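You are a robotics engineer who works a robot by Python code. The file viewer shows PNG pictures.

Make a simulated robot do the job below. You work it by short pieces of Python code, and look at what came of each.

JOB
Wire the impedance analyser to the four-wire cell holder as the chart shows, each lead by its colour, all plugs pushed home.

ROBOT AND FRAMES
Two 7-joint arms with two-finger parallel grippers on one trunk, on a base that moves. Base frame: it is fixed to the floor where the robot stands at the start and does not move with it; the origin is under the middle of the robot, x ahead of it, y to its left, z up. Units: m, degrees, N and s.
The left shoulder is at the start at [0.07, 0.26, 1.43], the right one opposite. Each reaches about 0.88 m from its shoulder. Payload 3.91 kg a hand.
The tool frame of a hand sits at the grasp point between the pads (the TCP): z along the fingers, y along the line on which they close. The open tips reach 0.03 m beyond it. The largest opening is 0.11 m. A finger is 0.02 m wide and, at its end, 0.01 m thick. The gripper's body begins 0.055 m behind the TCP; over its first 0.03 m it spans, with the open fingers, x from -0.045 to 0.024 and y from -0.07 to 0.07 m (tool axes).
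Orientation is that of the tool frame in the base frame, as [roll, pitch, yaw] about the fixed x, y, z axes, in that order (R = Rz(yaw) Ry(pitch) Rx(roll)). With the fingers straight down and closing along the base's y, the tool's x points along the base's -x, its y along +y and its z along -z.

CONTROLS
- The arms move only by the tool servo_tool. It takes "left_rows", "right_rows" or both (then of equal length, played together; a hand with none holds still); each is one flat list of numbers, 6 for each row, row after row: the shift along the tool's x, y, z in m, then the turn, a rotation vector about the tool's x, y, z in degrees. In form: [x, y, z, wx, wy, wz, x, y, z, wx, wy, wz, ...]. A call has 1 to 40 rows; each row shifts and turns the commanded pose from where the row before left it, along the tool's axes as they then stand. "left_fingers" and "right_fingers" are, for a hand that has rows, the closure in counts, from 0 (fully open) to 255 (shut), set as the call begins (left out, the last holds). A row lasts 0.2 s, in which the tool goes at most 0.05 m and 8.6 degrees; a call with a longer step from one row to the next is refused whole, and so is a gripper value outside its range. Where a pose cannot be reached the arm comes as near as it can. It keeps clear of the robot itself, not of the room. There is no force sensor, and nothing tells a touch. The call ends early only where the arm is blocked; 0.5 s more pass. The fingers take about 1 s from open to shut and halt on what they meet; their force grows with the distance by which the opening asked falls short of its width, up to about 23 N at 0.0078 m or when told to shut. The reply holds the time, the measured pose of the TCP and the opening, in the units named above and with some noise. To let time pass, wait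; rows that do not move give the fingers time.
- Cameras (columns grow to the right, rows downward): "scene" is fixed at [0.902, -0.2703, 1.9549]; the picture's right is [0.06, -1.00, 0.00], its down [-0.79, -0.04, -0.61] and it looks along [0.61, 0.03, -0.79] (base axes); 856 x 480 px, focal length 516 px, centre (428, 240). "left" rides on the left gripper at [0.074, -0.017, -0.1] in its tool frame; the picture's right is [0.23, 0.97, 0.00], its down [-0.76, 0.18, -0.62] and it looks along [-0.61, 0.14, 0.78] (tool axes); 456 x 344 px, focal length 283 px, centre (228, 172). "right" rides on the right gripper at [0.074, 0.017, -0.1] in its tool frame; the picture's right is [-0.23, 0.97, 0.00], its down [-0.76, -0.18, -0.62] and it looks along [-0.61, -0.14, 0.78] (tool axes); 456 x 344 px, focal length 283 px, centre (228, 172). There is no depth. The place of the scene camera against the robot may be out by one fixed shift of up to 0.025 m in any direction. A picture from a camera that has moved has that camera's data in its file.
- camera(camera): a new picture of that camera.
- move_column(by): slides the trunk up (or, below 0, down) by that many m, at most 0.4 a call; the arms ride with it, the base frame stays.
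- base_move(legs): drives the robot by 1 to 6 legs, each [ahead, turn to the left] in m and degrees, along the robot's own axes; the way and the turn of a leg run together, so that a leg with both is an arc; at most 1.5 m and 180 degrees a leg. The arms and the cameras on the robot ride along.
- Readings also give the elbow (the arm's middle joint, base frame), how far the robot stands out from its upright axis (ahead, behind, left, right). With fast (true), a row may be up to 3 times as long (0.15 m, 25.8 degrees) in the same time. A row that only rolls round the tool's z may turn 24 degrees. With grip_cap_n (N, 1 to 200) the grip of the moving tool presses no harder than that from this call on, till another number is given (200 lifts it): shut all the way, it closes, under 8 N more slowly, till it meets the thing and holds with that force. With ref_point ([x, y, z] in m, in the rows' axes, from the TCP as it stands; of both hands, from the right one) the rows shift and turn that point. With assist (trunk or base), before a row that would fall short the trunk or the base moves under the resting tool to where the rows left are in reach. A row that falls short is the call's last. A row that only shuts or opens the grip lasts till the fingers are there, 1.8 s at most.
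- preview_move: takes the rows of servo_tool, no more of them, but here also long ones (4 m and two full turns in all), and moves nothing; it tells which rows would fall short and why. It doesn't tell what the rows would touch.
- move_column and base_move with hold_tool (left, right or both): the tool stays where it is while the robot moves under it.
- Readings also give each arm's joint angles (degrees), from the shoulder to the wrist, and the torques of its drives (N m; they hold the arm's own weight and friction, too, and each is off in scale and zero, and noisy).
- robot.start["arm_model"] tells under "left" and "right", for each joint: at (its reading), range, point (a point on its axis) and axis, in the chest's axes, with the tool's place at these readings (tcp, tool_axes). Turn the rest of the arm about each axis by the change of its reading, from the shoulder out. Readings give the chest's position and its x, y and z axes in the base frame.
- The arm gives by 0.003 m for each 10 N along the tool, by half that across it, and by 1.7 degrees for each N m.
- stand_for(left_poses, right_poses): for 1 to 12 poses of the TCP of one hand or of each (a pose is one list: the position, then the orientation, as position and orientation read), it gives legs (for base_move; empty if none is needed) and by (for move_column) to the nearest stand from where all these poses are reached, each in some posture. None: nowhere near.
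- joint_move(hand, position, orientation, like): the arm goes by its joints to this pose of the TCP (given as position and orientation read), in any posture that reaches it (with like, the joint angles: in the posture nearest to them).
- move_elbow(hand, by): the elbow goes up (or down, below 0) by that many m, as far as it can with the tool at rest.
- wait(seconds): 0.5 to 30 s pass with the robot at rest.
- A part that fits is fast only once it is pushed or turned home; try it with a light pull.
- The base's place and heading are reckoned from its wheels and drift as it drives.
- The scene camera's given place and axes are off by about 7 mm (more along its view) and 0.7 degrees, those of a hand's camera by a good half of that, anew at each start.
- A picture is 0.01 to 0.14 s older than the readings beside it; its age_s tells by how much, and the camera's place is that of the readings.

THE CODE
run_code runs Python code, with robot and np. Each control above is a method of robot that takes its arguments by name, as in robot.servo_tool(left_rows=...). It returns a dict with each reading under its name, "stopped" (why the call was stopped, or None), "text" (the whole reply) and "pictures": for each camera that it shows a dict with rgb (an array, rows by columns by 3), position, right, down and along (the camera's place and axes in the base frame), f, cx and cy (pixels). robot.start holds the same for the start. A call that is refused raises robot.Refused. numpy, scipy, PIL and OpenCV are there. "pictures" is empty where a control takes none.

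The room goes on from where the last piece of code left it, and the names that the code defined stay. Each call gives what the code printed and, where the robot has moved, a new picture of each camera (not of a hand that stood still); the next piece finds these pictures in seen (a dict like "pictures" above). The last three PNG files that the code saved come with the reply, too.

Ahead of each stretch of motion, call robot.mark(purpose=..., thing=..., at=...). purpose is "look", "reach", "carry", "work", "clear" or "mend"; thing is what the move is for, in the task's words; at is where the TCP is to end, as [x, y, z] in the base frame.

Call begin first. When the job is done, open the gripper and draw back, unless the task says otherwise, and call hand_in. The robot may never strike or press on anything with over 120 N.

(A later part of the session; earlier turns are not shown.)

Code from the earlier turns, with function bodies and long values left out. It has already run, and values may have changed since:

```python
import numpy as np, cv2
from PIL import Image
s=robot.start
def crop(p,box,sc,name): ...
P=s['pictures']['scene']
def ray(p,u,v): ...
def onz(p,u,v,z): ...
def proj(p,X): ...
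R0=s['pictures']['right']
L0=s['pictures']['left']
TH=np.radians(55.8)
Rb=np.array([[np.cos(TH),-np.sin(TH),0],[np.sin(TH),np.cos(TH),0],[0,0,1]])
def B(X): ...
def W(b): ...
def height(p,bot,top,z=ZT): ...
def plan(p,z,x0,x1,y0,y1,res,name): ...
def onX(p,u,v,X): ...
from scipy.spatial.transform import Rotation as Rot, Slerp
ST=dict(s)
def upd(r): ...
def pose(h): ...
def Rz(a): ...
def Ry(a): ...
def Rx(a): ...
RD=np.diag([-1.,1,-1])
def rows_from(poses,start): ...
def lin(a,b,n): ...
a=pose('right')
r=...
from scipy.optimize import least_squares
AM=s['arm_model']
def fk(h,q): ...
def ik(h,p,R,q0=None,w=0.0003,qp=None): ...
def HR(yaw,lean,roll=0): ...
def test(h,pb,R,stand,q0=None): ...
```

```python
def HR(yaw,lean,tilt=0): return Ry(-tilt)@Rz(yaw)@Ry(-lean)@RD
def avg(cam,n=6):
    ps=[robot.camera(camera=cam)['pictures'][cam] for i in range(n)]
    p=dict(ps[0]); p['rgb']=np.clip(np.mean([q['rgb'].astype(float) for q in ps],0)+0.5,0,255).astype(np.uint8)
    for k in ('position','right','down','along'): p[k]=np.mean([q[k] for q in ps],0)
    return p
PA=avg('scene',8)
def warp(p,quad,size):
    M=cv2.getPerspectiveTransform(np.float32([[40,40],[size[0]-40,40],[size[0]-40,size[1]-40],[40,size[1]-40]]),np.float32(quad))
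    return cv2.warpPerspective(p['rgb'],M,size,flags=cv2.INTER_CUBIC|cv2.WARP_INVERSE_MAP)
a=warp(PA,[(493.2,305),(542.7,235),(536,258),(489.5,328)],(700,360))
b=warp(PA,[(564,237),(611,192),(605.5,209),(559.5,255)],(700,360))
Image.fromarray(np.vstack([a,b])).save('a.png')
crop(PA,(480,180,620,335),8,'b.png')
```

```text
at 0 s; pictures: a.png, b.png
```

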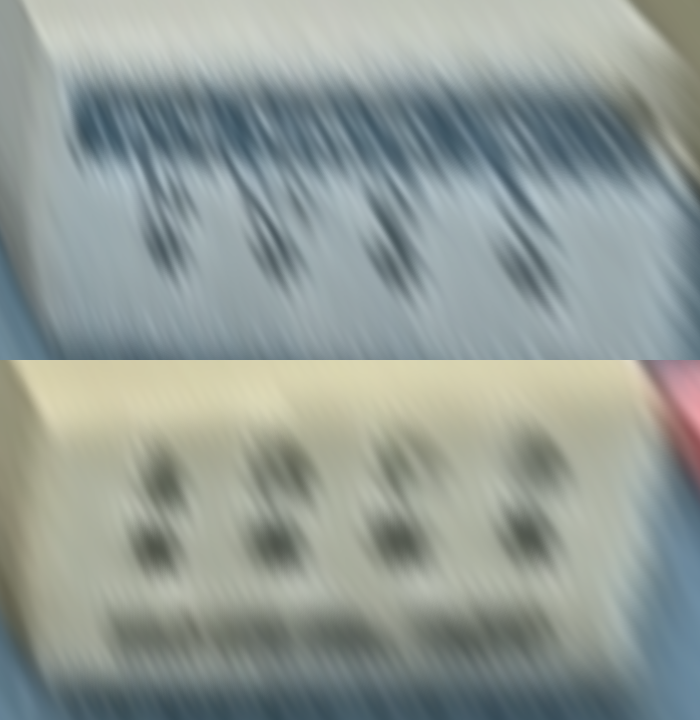

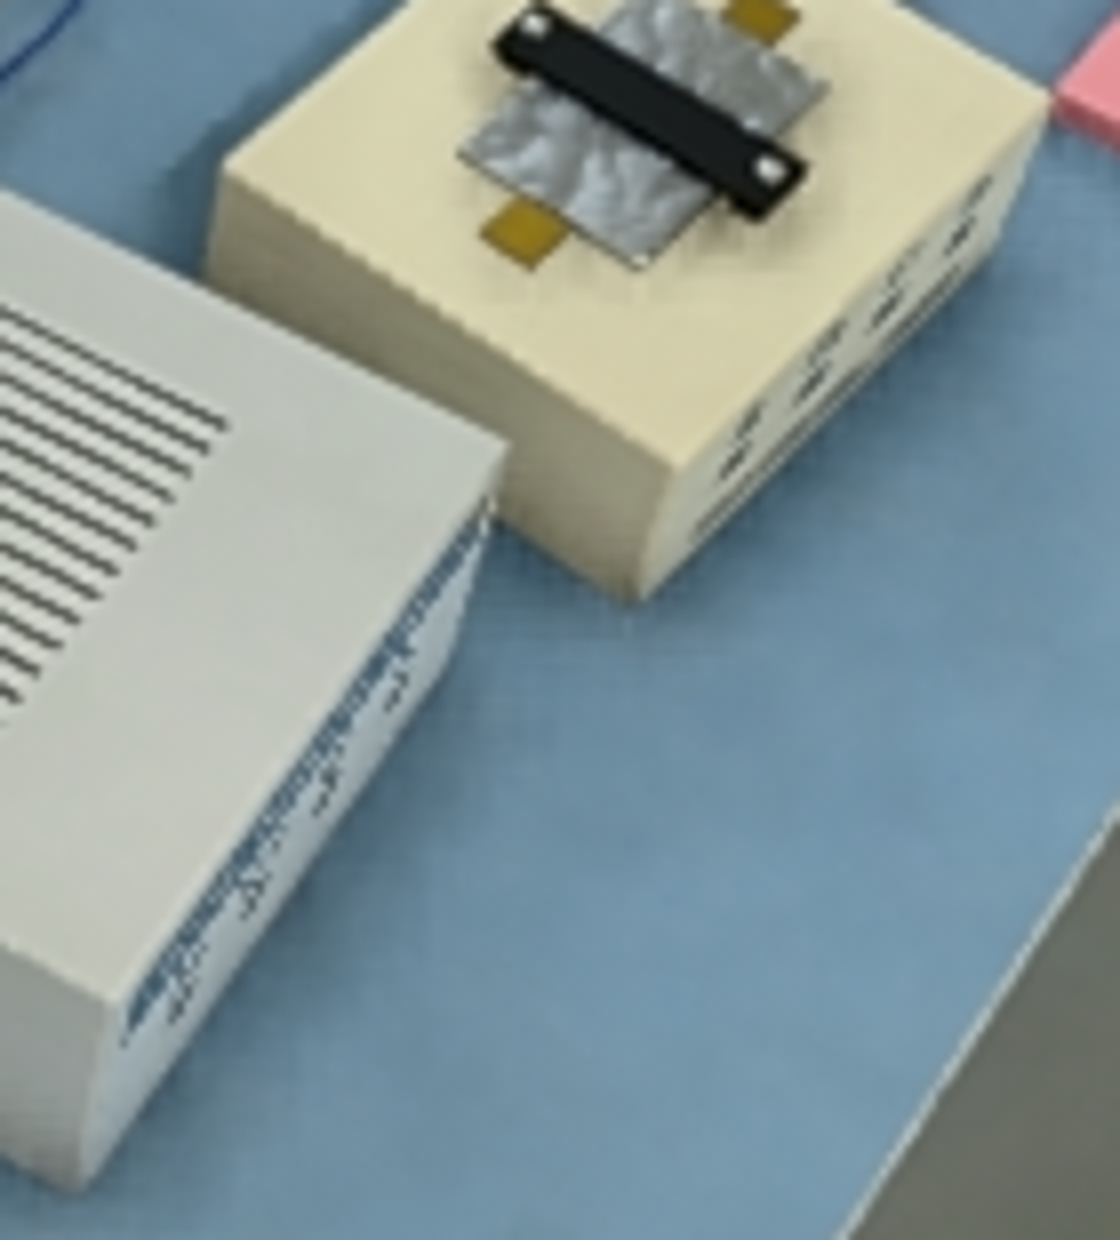

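```python
a=plan(R0,0,-1.6,0.7,-1.5,1.3,0.004,None); b=plan(PA,0,-1.6,0.7,-3.3,0.5,0.004,None)
Image.fromarray(np.hstack([a,b])).save('a.png')
for x,z,t in ((0.47,1.13,35),(0.5,1.13,30),(0.5,1.13,40),(0.55,1.13,30)):
    print(x,z,t)
    test('left',(x,0.29,z),HR(90,15,t),(0,0,0,1.429))
    test('right',(x,-0.29,z),HR(-90,15,t),(0,0,0,1.429))
tl=(np.array([0.5,0.29,1.13]),HR(90,15,35));tr=(np.array([0.5,-0.29,1.13]),HR(-90,15,35))
print(robot.preview_move(left_rows=rows_from(lin(pose('left'),tl,14),pose('left')),right_rows=rows_from(lin(pose('right'),tr,14),pose('right')))['text'])
```

```text
0.47 1.13 35
left [  10.   13.   -8.  134.  -18. -112.  120.] err 0.000 0.0 elb [0.16 0.34 1.07] w5 [0.32 0.28 1.23] w6 [0.36 0.24 1.28]
right [   9.    4.    1.  134.  -31. -111.  119.] err 0.000 0.0 elb [ 0.16 -0.29  1.06] w5 [ 0.32 -0.28  1.23] w6 [ 0.36 -0.24  1.28]
0.5 1.13 30
left [  17.   19.  -18.  127.   -1. -114.  113.] err 0.001 0.3 elb [0.2  0.37 1.09] w5 [0.36 0.28 1.23] w6 [0.41 0.24 1.29]
right [  16.   16.  -15.  127.   -6. -114.  113.] err 0.001 0.3 elb [ 0.2  -0.36  1.09] w5 [ 0.36 -0.28  1.24] w6 [ 0.41 -0.24  1.29]
0.5 1.13 40
left [  13.   21.  -17.  130.  -14. -105.  127.] err 0.000 0.0 elb [0.18 0.39 1.09] w5 [0.34 0.29 1.23] w6 [0.38 0.24 1.27]
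right [  11.   12.   -6.  130.  -28. -105.  128.] err 0.000 0.0 elb [ 0.17 -0.34  1.07] w5 [ 0.34 -0.29  1.23] w6 [ 0.38 -0.24  1.27]
0.55 1.13 30
left [  24.   21.  -24.  118.    9. -111.  108.] err 0.000 0.0 elb [0.24 0.38 1.11] w5 [0.41 0.27 1.24] w6 [0.46 0.24 1.29]
right [  22.   14.  -14.  118.   -8. -111.  113.] err 0.000 0.0 elb [ 0.24 -0.35  1.1 ] w5 [ 0.41 -0.28  1.24] w6 [ 0.46 -0.24  1.29]
every row is in reach
at 0 s; pictures: scene, a.png
```

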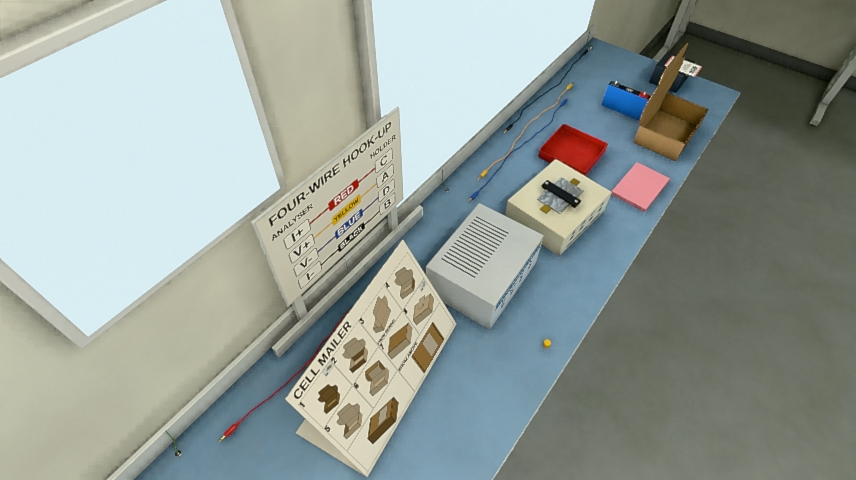

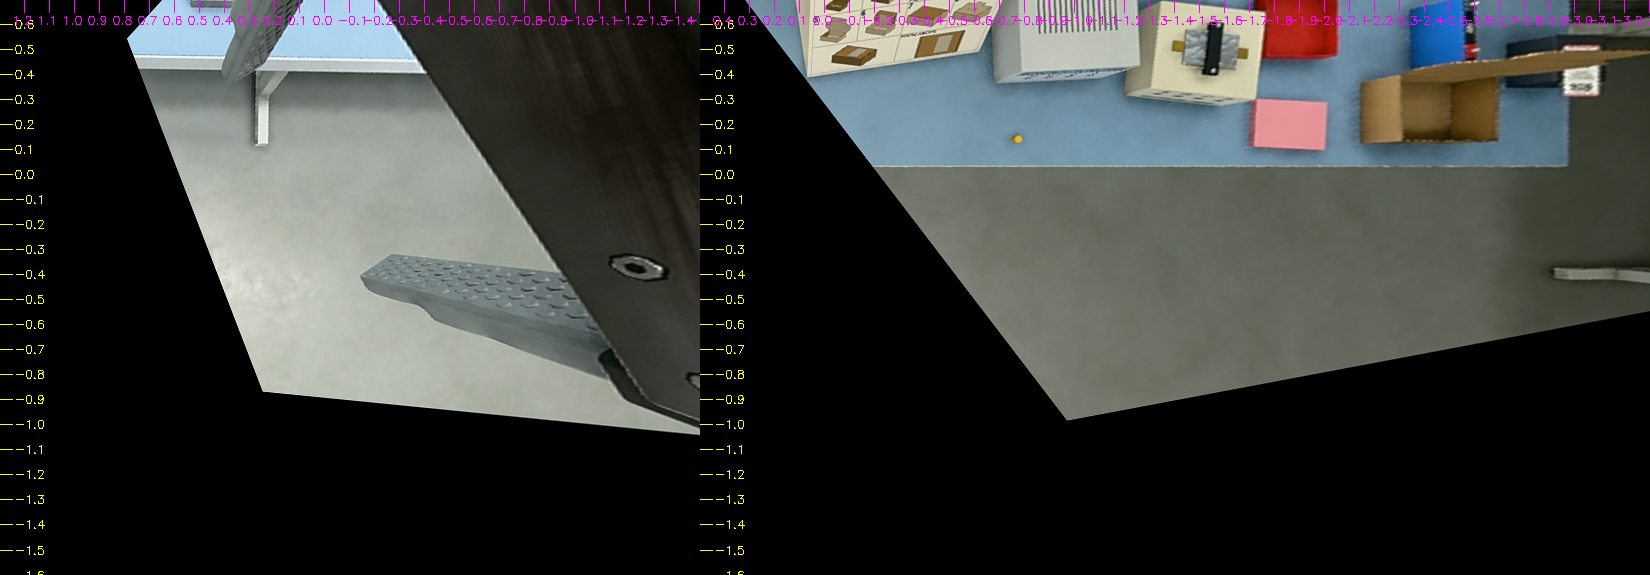

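```python
LOG=[]
def snap(tag,cams=('left','right','scene'),n=3):
    d={'tag':tag}
    acc={'left':[],'right':[]}
    for c in cams:
        ps=[]
        for i in range(n):
            r=robot.camera(camera=c); ps.append(r['pictures'][c])
            if 'left_position' in r:
                upd(r)
                for h in acc: acc[h].append(pose(h))
        p=dict(ps[0]); p['rgb']=np.clip(np.mean([q['rgb'].astype(float) for q in ps],0)+0.5,0,255).astype(np.uint8)
        for k in ('position','right','down','along'): p[k]=np.mean([q[k] for q in ps],0)
        d[c]=p
    for h in acc:
        d[h+'_pose']=(np.mean([a[0] for a in acc[h]],0),Rot.from_matrix([a[1] for a in acc[h]]).mean().as_matrix()) if acc[h] else pose(h)
    d['st']=dict(ST); LOG.append(d); return d
def show():
    for h in ('left','right'):
        p,R=pose(h); print(h,'B',B(p),'gap',ST[h+'_finger_gap'],'q',ST[h+'_joint angles'],'elb',B(ST[h+'_elbow']).round(3))
    x,y,a=ST['robot x, y, heading']; print('base',B([x,y,0])[:2],round(a-np.degrees(TH),2),'chest z',ST['chest position'][2],'t',ST['clock'])
def cnt(gap): return int(round(255*(1-gap/0.11)))
robot.mark(purpose='reach',thing='red lead',at=list(W([0.53,0.275,0.79])))
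r=upd(robot.servo_tool(left_rows=rows_from(lin(pose('left'),tl,14),pose('left')),right_rows=rows_from(lin(pose('right'),tr,14),pose('right')),left_fingers=cnt(0.032),right_fingers=cnt(0.032)))
show()
if not r['stopped']:
    r=upd(robot.base_move(legs=[[0,-49.4],[0.93,0]])); print(r['text']); show()
d=snap('mid')
print(robot.camera(camera='left').keys())
```

```text
left B [0.1877 0.9454 1.1306] gap 0.0321 q [21.8, 32.1, -36.3, 128.9, 16.9, -109.5, 116.5] elb [0.155 1.267 1.132]
right B [-0.2923  0.6177  1.13  ] gap 0.0323 q [15.2, 19.9, -17.6, 128.9, -6.3, -109.7, 119.4] elb [-0.541  0.822  1.092]
base [-0.3355  1.1949] -55.6 chest z 1.429 t 3.4
clock: 10.7
left_position: [1.1626, -0.8825, 1.1297]
left_orientation: [-144.1, 12.3, -129.4]
left_finger_gap: 0.0321
left_joint angles: [22.0, 32.1, -36.5, 128.8, 16.5, -109.6, 117.2]
left_joint torques: [14.84, 5.77, 4.1, 5.98, 0.4, 0.64, -0.18]
left_elbow: [1.0898, -0.571, 1.1348]
right_position: [0.7278, -1.2683, 1.1305]
right_orientation: [144.1, 12.2, 32.8]
right_finger_gap: 0.0323
right_joint angles: [15.2, 19.8, -17.5, 128.8, -6.3, -109.7, 119.1]
right_joint torques: [16.85, 4.96, 3.77, 4.63, 0.45, 0.54, 0.17]
right_elbow: [0.4592, -1.0975, 1.0903]
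trunk travel left (down, up): [-0.94, 0.0]
robot x, y, heading: [0.6131, -0.7028, -48.6]
stands out: [0.539, 0.284, 0.526, 0.451]
chest position: [0.614, -0.7022, 1.4306]
chest axes: [[0.6636, -0.7481, 0.0008], [0.7481, 0.6636, 0.0], [-0.0005, 0.0006, 1.0]]
left B [-0.411  -0.2626  1.1297] gap 0.0321 q [22.0, 32.1, -36.5, 128.8, 16.5, -109.6, 117.2] elb [-0.194 -0.027  1.135]
right B [-0.9745 -0.1199  1.1305] gap 0.0323 q [15.2, 19.8, -17.5, 128.8, -6.3, -109.7, 119.1] elb [-0.984  0.198  1.09 ]
base [-0.5713  0.2928] -104.4 chest z 1.4306 t 10.7
dict_keys(['stopped', 'text', 'taken', 'pictures'])
at 11 s; pictures: scene, right, left
```

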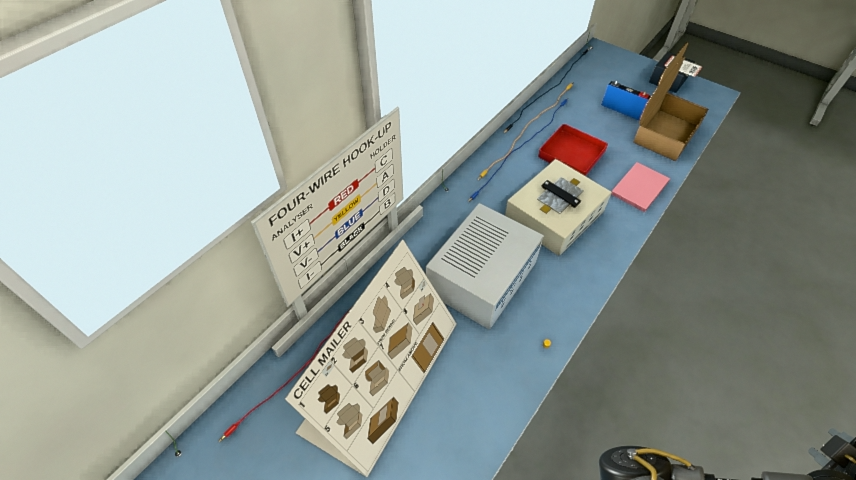

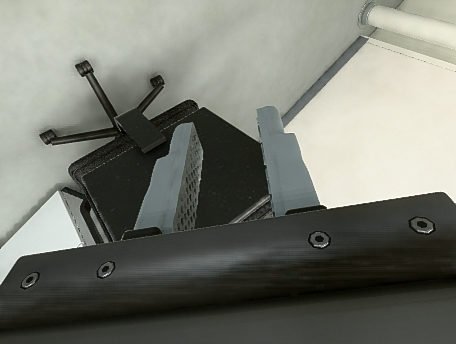

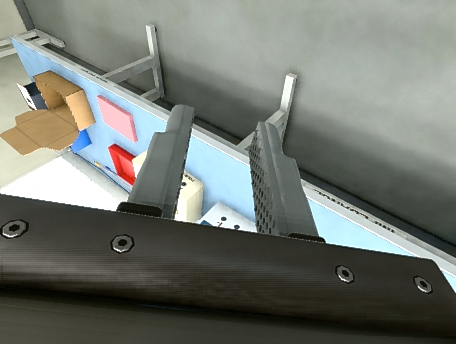

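```python
def up(p,name,sc=3,box=None):
    im=Image.fromarray(p['rgb']).crop(box or (0,0,p['rgb'].shape[1],p['rgb'].shape[0]))
    im=im.resize((int(im.width*sc),int(im.height*sc)),Image.BICUBIC); im.save(name)
L1=d['left'];R1=d['right']
up(L1,'a.png',4,(0,0,456,260))
for uv in [(286,73),(297,74),(275,150),(146,25),(155,25),(160,97)]: print('foot',uv,B(onz(L1,*uv,0.0)))
for uv in [(83,68),(47,137),(157,81),(283,120),(362,36)]: print('chair/wall',uv,B(onz(R1,*uv,0.0)))
for uv in [(70,168),(192,100)]: print('seat',uv,B(onz(R1,*uv,0.47)))
for uv in [(58,190),(0,248)]: print('table',uv,B(onz(R1,*uv,0.76)))
a=plan(L1,0,-1.0,0.9,-2.2,0.6,0.004,None); b=plan(R1,0,-2.6,-0.5,-2.2,0.6,0.004,None)
Image.fromarray(np.vstack([a,b])).save('b.png')
up(d['scene'],'c.png',5,(580,410,856,480))
```

```text
foot (286, 73) [ 0.1235 -0.7611  0.    ]
foot (297, 74) [ 0.1107 -0.705   0.    ]
foot (275, 150) [ 0.6001 -0.7436  0.    ]
foot (146, 25) [ 0.1225 -1.7555  0.    ]
foot (155, 25) [ 0.104  -1.6695  0.    ]
foot (160, 97) [ 0.6184 -1.7341  0.    ]
chair/wall (83, 68) [-1.3914 -0.0488  0.    ]
chair/wall (47, 137) [-1.4769  0.2654  0.    ]
chair/wall (157, 81) [-1.6627 -0.2307  0.    ]
chair/wall (283, 120) [-2.6663 -0.7496  0.    ]
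chair/wall (362, 36) [-2.6648 -1.6506  0.    ]
seat (70, 168) [-1.3478  0.1642  0.47  ]
seat (192, 100) [-1.4955 -0.2292  0.47  ]
table (58, 190) [-1.1738  0.0999  0.76  ]
table (0, 248) [-1.1706  0.2389  0.76  ]
at 11 s; pictures: a.png, b.png, c.png
```

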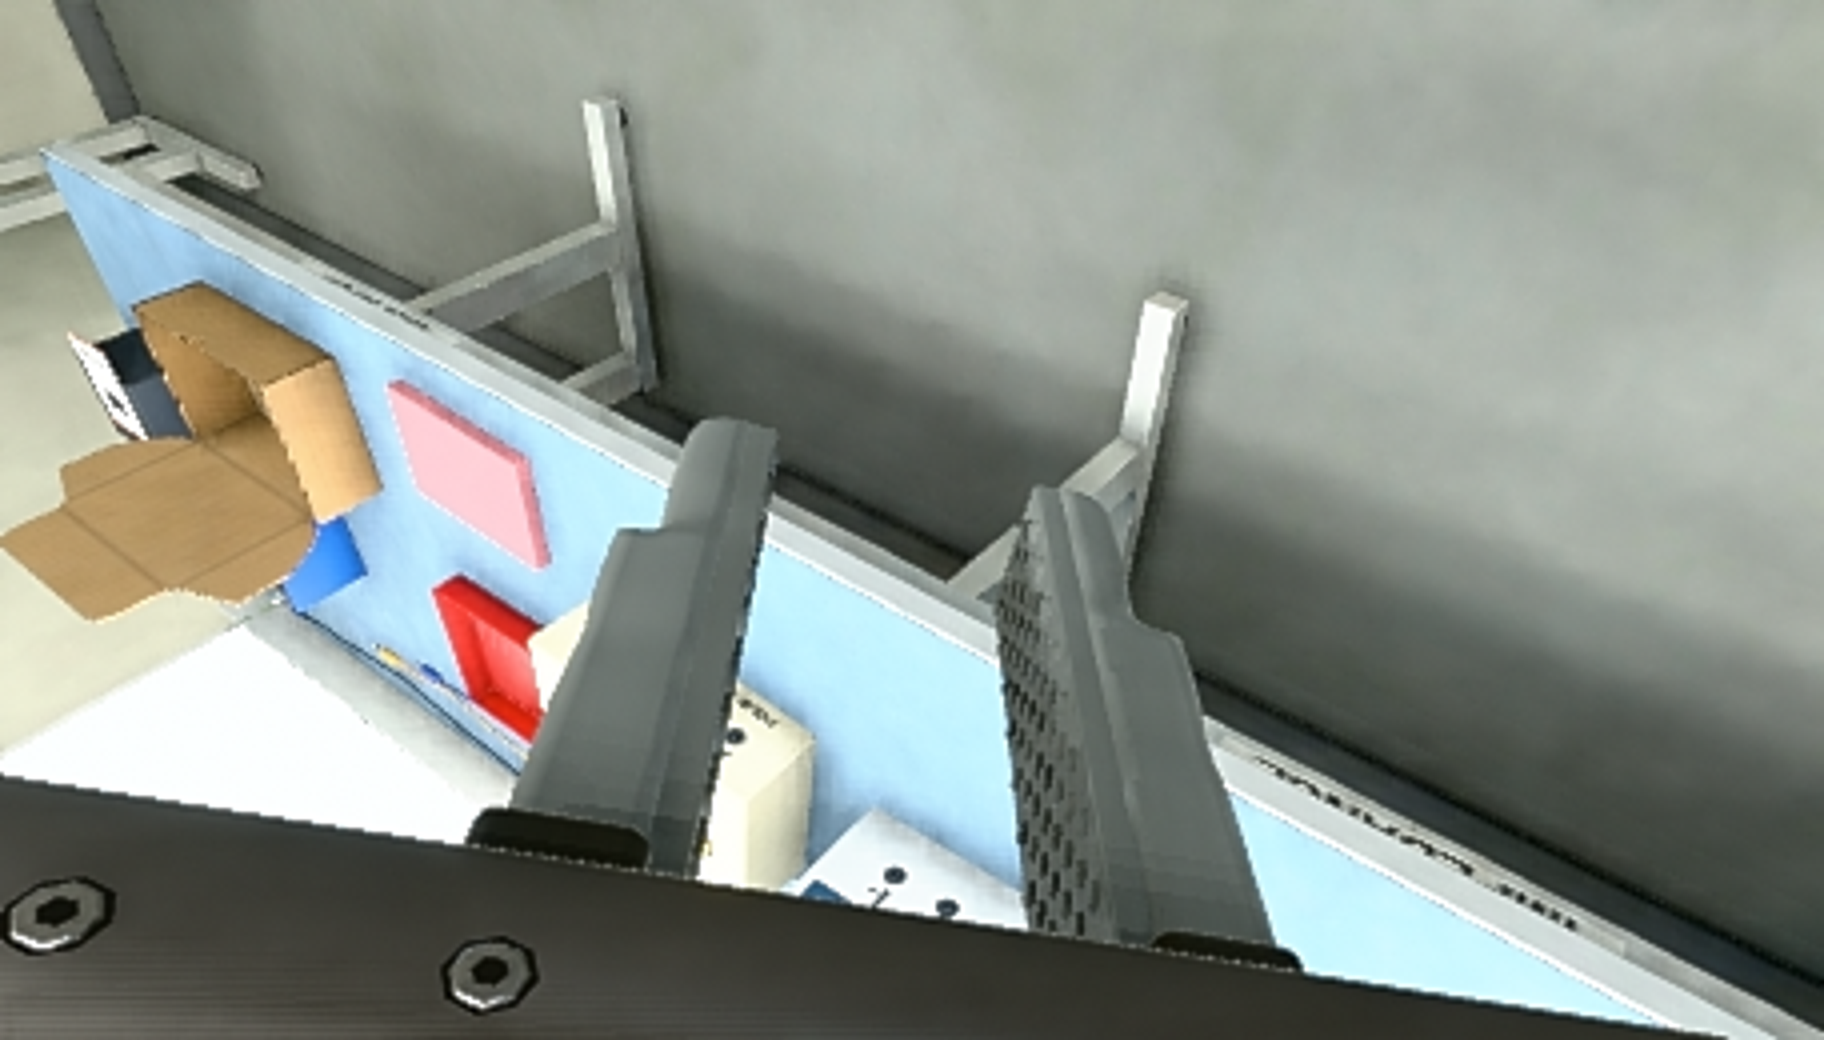

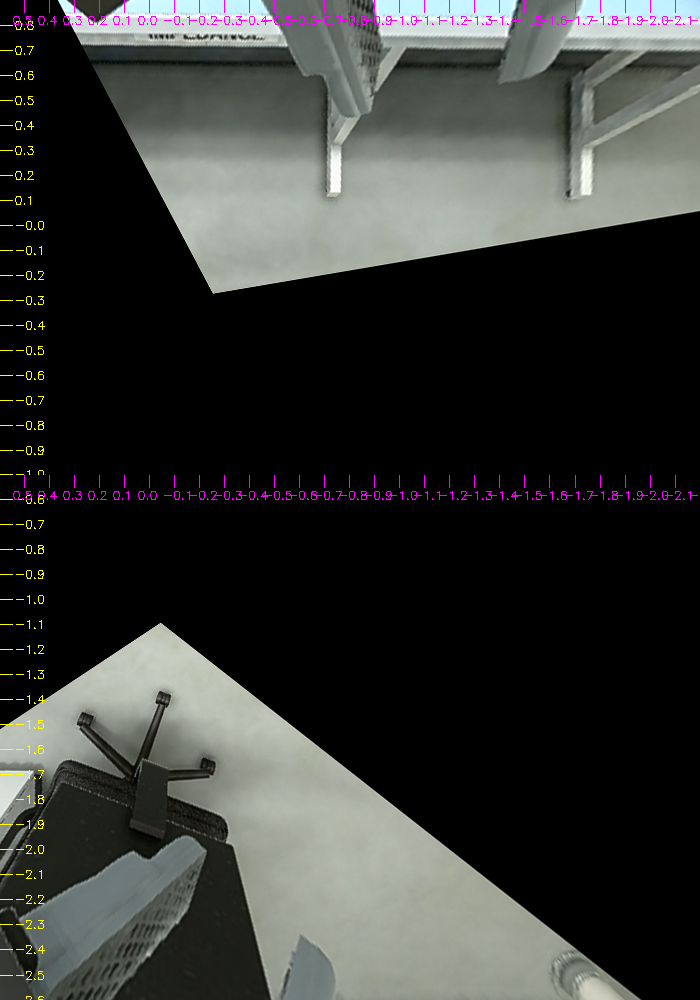

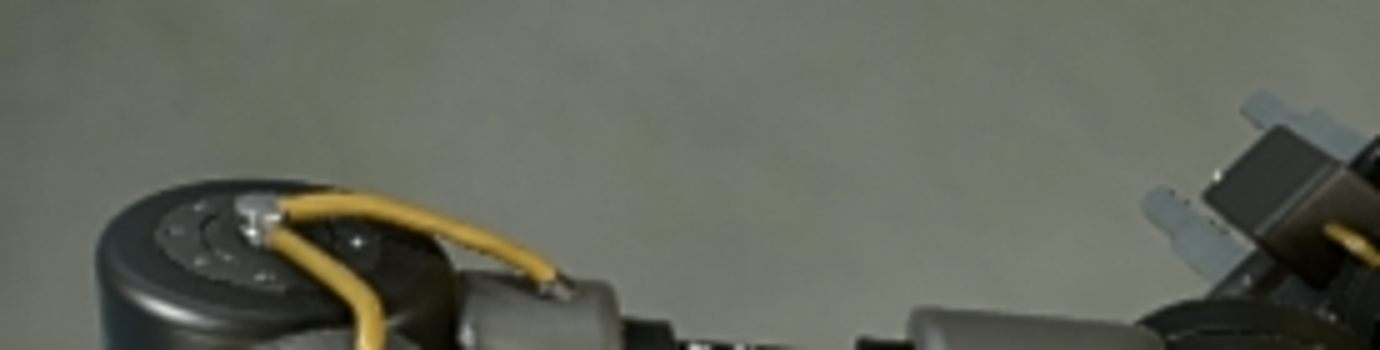

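```python
robot.mark(purpose='reach',thing='red lead',at=list(W([0.53,0.275,0.79])))
r=upd(robot.base_move(legs=[[0.471,104.4],[0.125,0]])); show(); print(ST['stands out'])
d=snap('redstand')
```

```text
left B [0.3036 0.2663 1.1302] gap 0.0321 q [22.0, 32.1, -36.5, 128.8, 16.6, -109.6, 117.2] elb [0.016 0.42  1.131]
right B [ 0.3081 -0.3147  1.1306] gap 0.0323 q [15.2, 19.8, -17.5, 128.8, -6.2, -109.7, 119.1] elb [ 0.001 -0.407  1.09 ]
base [-0.1926 -0.0277] 0.3 chest z 1.4306 t 17.0
[0.539, 0.284, 0.525, 0.451]
at 17 s; pictures: scene, right, left
```

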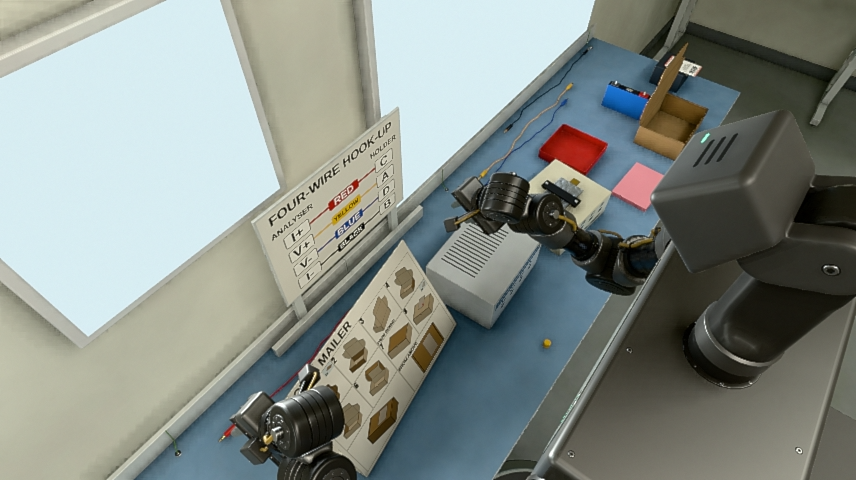

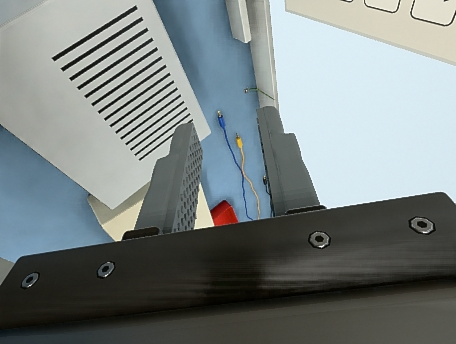

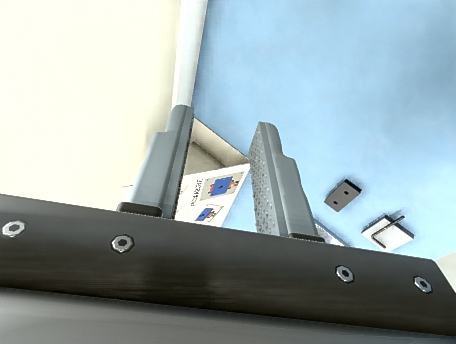

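```python
R2=d['right'];L2=d['left'];S2=d['scene']
up(R2,'a.png',5,(0,0,330,240)); up(S2,'b.png',8,(430,160,560,260)); up(S2,'c.png',8,(210,350,370,480))
def tri(obs):
    A=np.zeros((3,3));b=np.zeros(3)
    for p,u,v in obs:
        dd=ray(p,u,v);M=np.eye(3)-np.outer(dd,dd);A+=M;b+=M@p['position']
    X=np.linalg.solve(A,b); return X,[ (proj(p,X)-[u,v]).round(1) for p,u,v in obs]
for n,o in {'blue tip':[(R2,219,110),(PA,469,201)],'yel tip':[(R2,237,132),(PA,478,179)],'an BR top':[(R2,210,133),(PA,479.5,203.5)],'an FR top':[(R2,111,209),(PA,543,235)],'chart BR':[(R2,285,10),(PA,403,200)],'screw':[(R2,245,91),(PA,446.5,189.5)]}.items():
    X,e=tri(o); print(n,B(X),e)
```

```text
blue tip [ 0.4926 -0.6296  0.7599] [array([ 2.3, -1.1]), array([1.5, 1.1])]
yel tip [ 0.5262 -0.7321  0.7524] [array([ 2.3, -1.4]), array([1.8, 1.1])]
an BR top [ 0.3924 -0.5146  0.9173] [array([ 4.1, -0.5]), array([1.3, 1.9])]
an FR top [ 0.2105 -0.5307  0.9076] [array([2.5, 1.4]), array([-0.2,  1.5])]
chart BR [ 0.6072 -0.4464  0.8557] [array([-0.4, -0.8]), array([ 0.2, -0.4])]
screw [ 0.618  -0.692   0.6834] [array([ 1.2, -2.8]), array([ 2.3, -0.2])]
at 17 s; pictures: a.png, b.png, c.png
```

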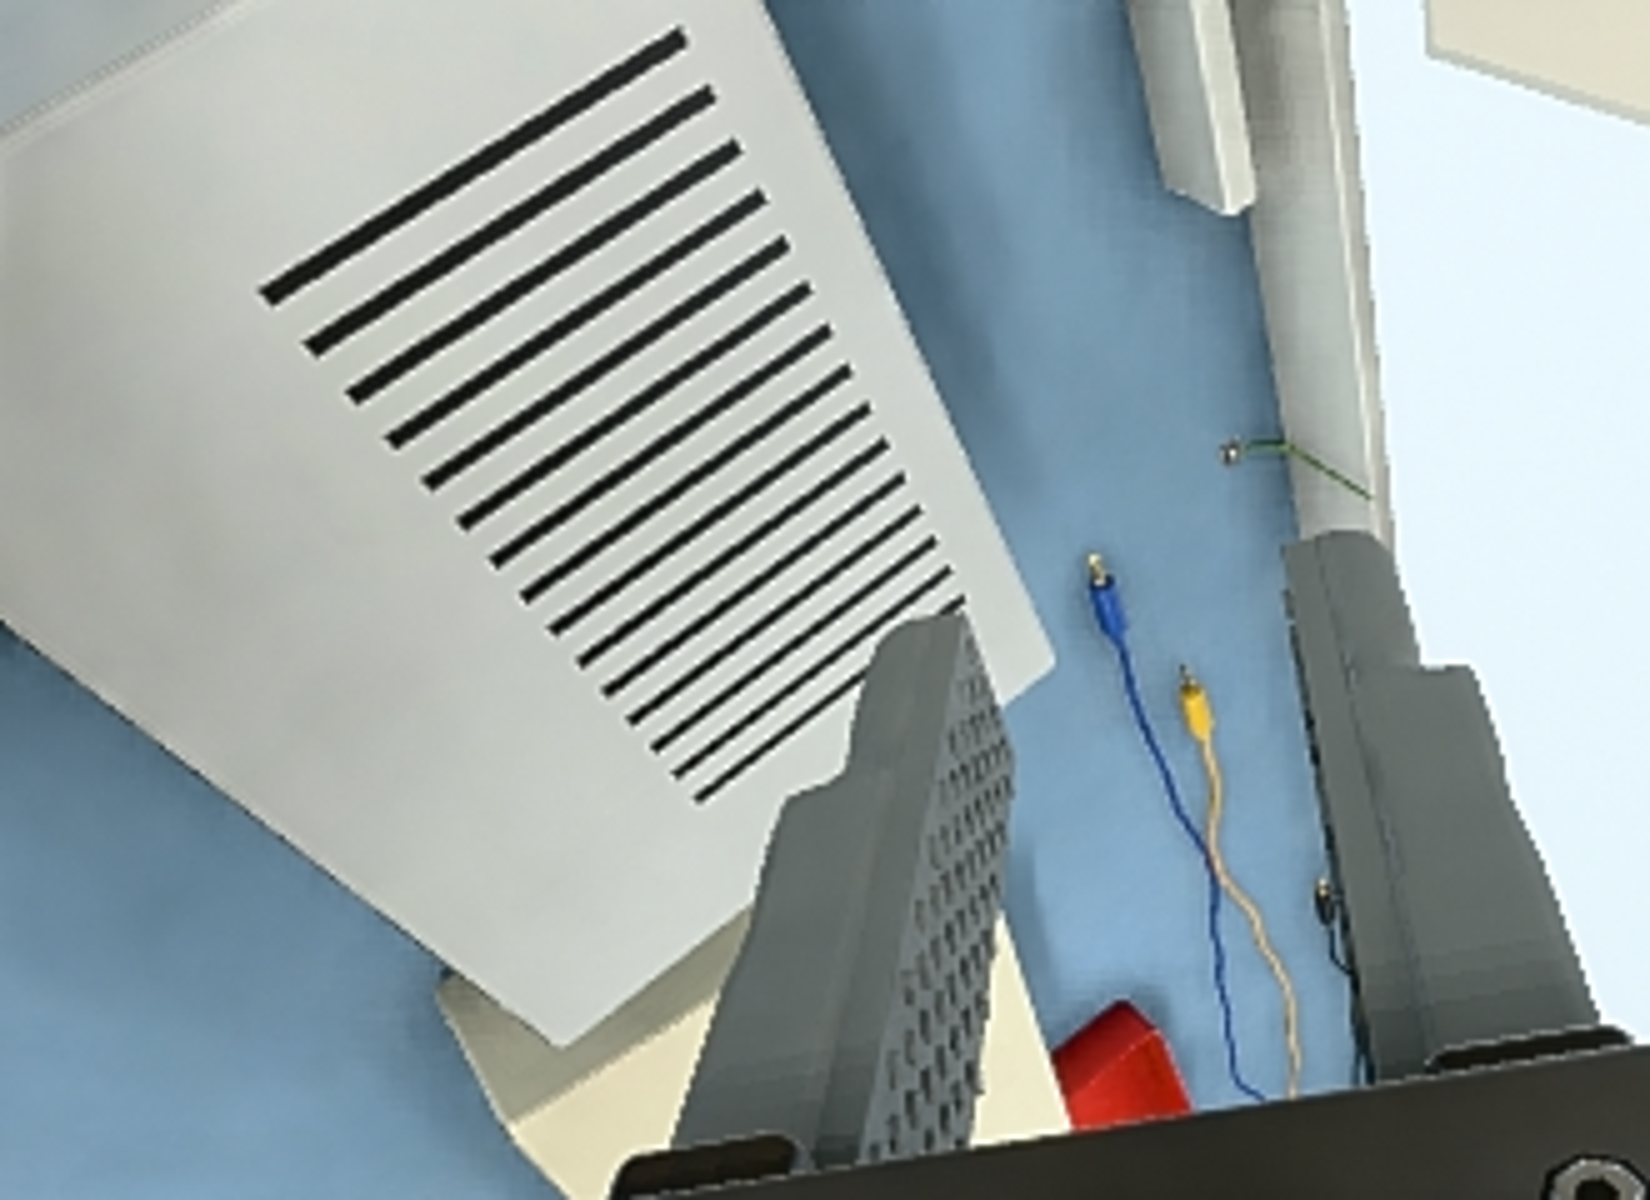

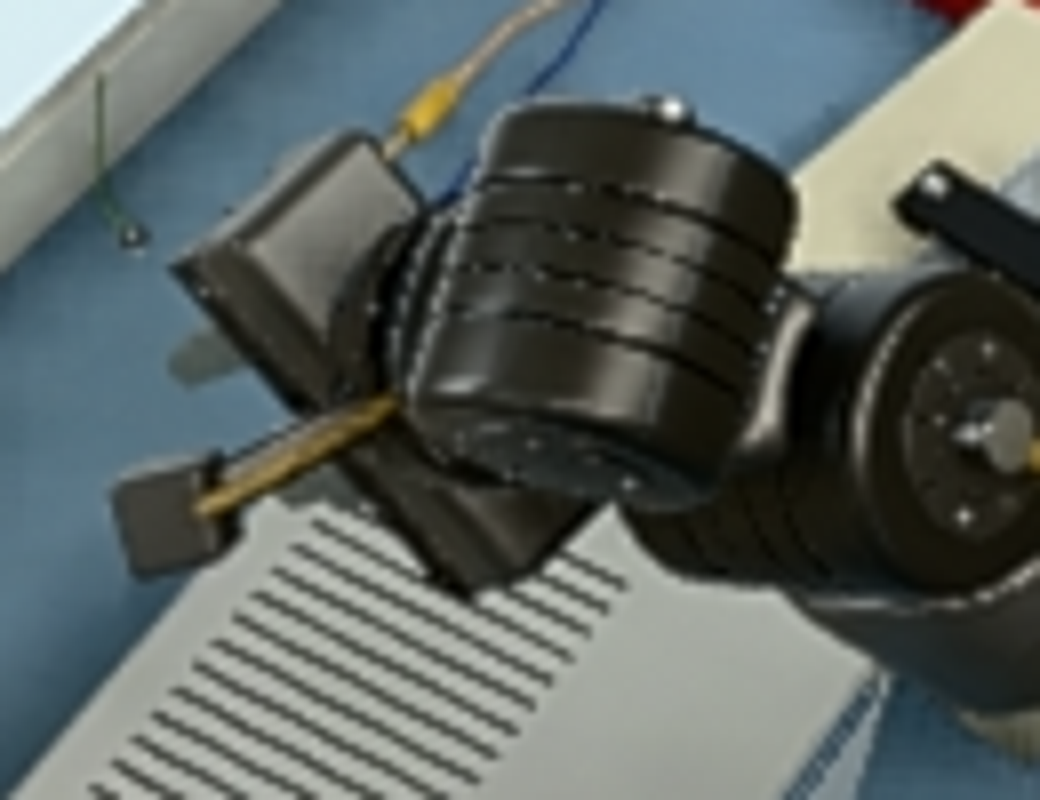

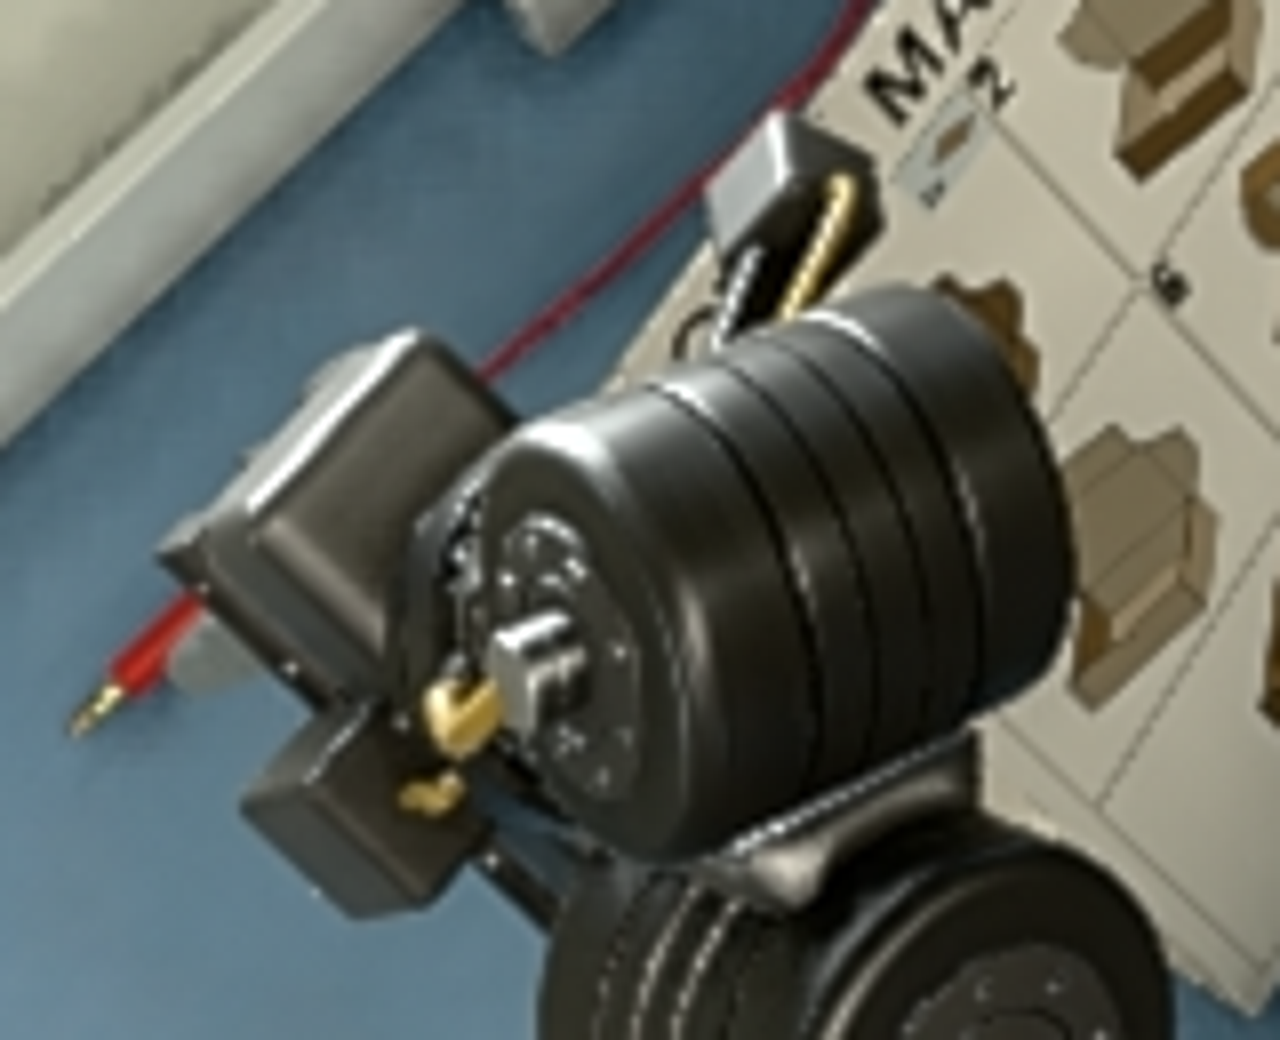

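```python
def BP(pb,R): return (W(pb),Rb@R)
def bpose(h):
    p,R=pose(h); return B(p),Rb.T@R
def path(start,wps,step=0.03,rstep=6.0,n=None,ease=True):
    # smooth path through waypoints (poses in base frame), n rows
    P_=[start]+list(wps)
    seg=[max(np.linalg.norm(b[0]-a[0])/step,np.degrees(np.linalg.norm(Rot.from_matrix(a[1].T@b[1]).as_rotvec()))/rstep,1e-3) for a,b in zip(P_[:-1],P_[1:])]
    T=np.r_[0,np.cumsum(seg)]
    if n is None: n=max(1,int(np.ceil(T[-1]*(1.15 if ease else 1))))
    from scipy.interpolate import PchipInterpolator
    pos=PchipInterpolator(T,np.array([p[0] for p in P_])); sl=Slerp(T,Rot.from_matrix([p[1] for p in P_]))
    t=np.arange(1,n+1)/n
    if ease and n>3: t=0.7*t+0.3*(3*t**2-2*t**3)
    t=np.clip(t*T[-1],0,T[-1])
    return [(pos(x),sl(x).as_matrix()) for x in t]
CMD={}
def mkrows(left=None,right=None,step=0.03,rstep=6.0,n=None,usecmd=False):
    w={h:v for h,v in (('left',left),('right',right)) if v is not None}
    st={h:(CMD[h] if usecmd and h in CMD else pose(h)) for h in w}
    if n is None: n=max(len(path(st[h],w[h],step,rstep)) for h in w)
    return {h+'_rows':rows_from(path(st[h],w[h],step,rstep,n),st[h]) for h in w},w
def prev(**k):
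    kw,w=mkrows(**k); print('preview',len(list(kw.values())[0])//6,'rows:',robot.preview_move(**kw)['text'])
def go(left=None,right=None,step=0.03,rstep=6.0,n=None,usecmd=False,**extra):
    kw,w=mkrows(left,right,step,rstep,n,usecmd)
    r=upd(robot.servo_tool(**kw,**extra))
    for h in w:
        CMD[h]=w[h][-1]; p,R=pose(h)
        print(h,'err mm',(Rb.T@(p-w[h][-1][0])*1000).round(1),'deg',Rot.from_matrix(w[h][-1][1].T@R).as_rotvec(degrees=True).round(1))
    ex=[l for l in r['text'].split('\n') if 'short' in l or 'block' in l]
    if ex: print(ex)
    return r
print([B(onz(S2,u,v,1.5)) for u,v in [(533,470),(672,245)]])
hl=BP((0.50,0.235,1.12),HR(90,5,10));hr=BP((0.50,-0.26,1.12),HR(-90,5,10))
prev(left=[hl],right=[hr])
```

```text
[array([-0.0539,  0.1573,  1.5   ]), array([-0.0569, -0.1388,  1.5   ])]
preview 8 rows: every row is in reach
at 17 s; pictures: scene
```

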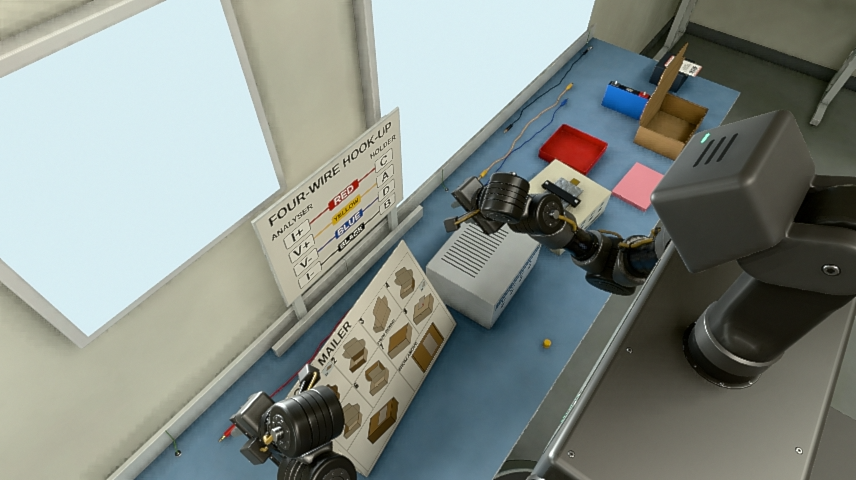

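```python
robot.mark(purpose='reach',thing='red lead plugs',at=list(W([0.53,0.275,0.79])))
r=go(left=[hl],right=[hr]); show()
d=snap('redhover')
up(d['right'],'a.png',4,(0,0,456,240)); up(d['left'],'b.png',4,(0,0,456,240))
```

```text
left err mm [2.4 2.  1.5] deg [ 0.3  0.  -0. ]
right err mm [-0.5 -1.1 -1.9] deg [ 0.1 -0.3 -0.1]
left B [0.5024 0.237  1.1215] gap 0.0321 q [49.1, 2.7, -13.0, 66.6, 19.6, -106.0, 79.2] elb [0.18  0.245 1.205]
right B [ 0.4995 -0.2611  1.1181] gap 0.0323 q [47.7, 0.4, -7.7, 68.5, -0.9, -106.6, 97.0] elb [ 0.179 -0.284  1.196]
base [-0.1926 -0.0277] 0.3 chest z 1.4304 t 19.9
at 20 s; pictures: scene, right, left, a.png, b.png
```

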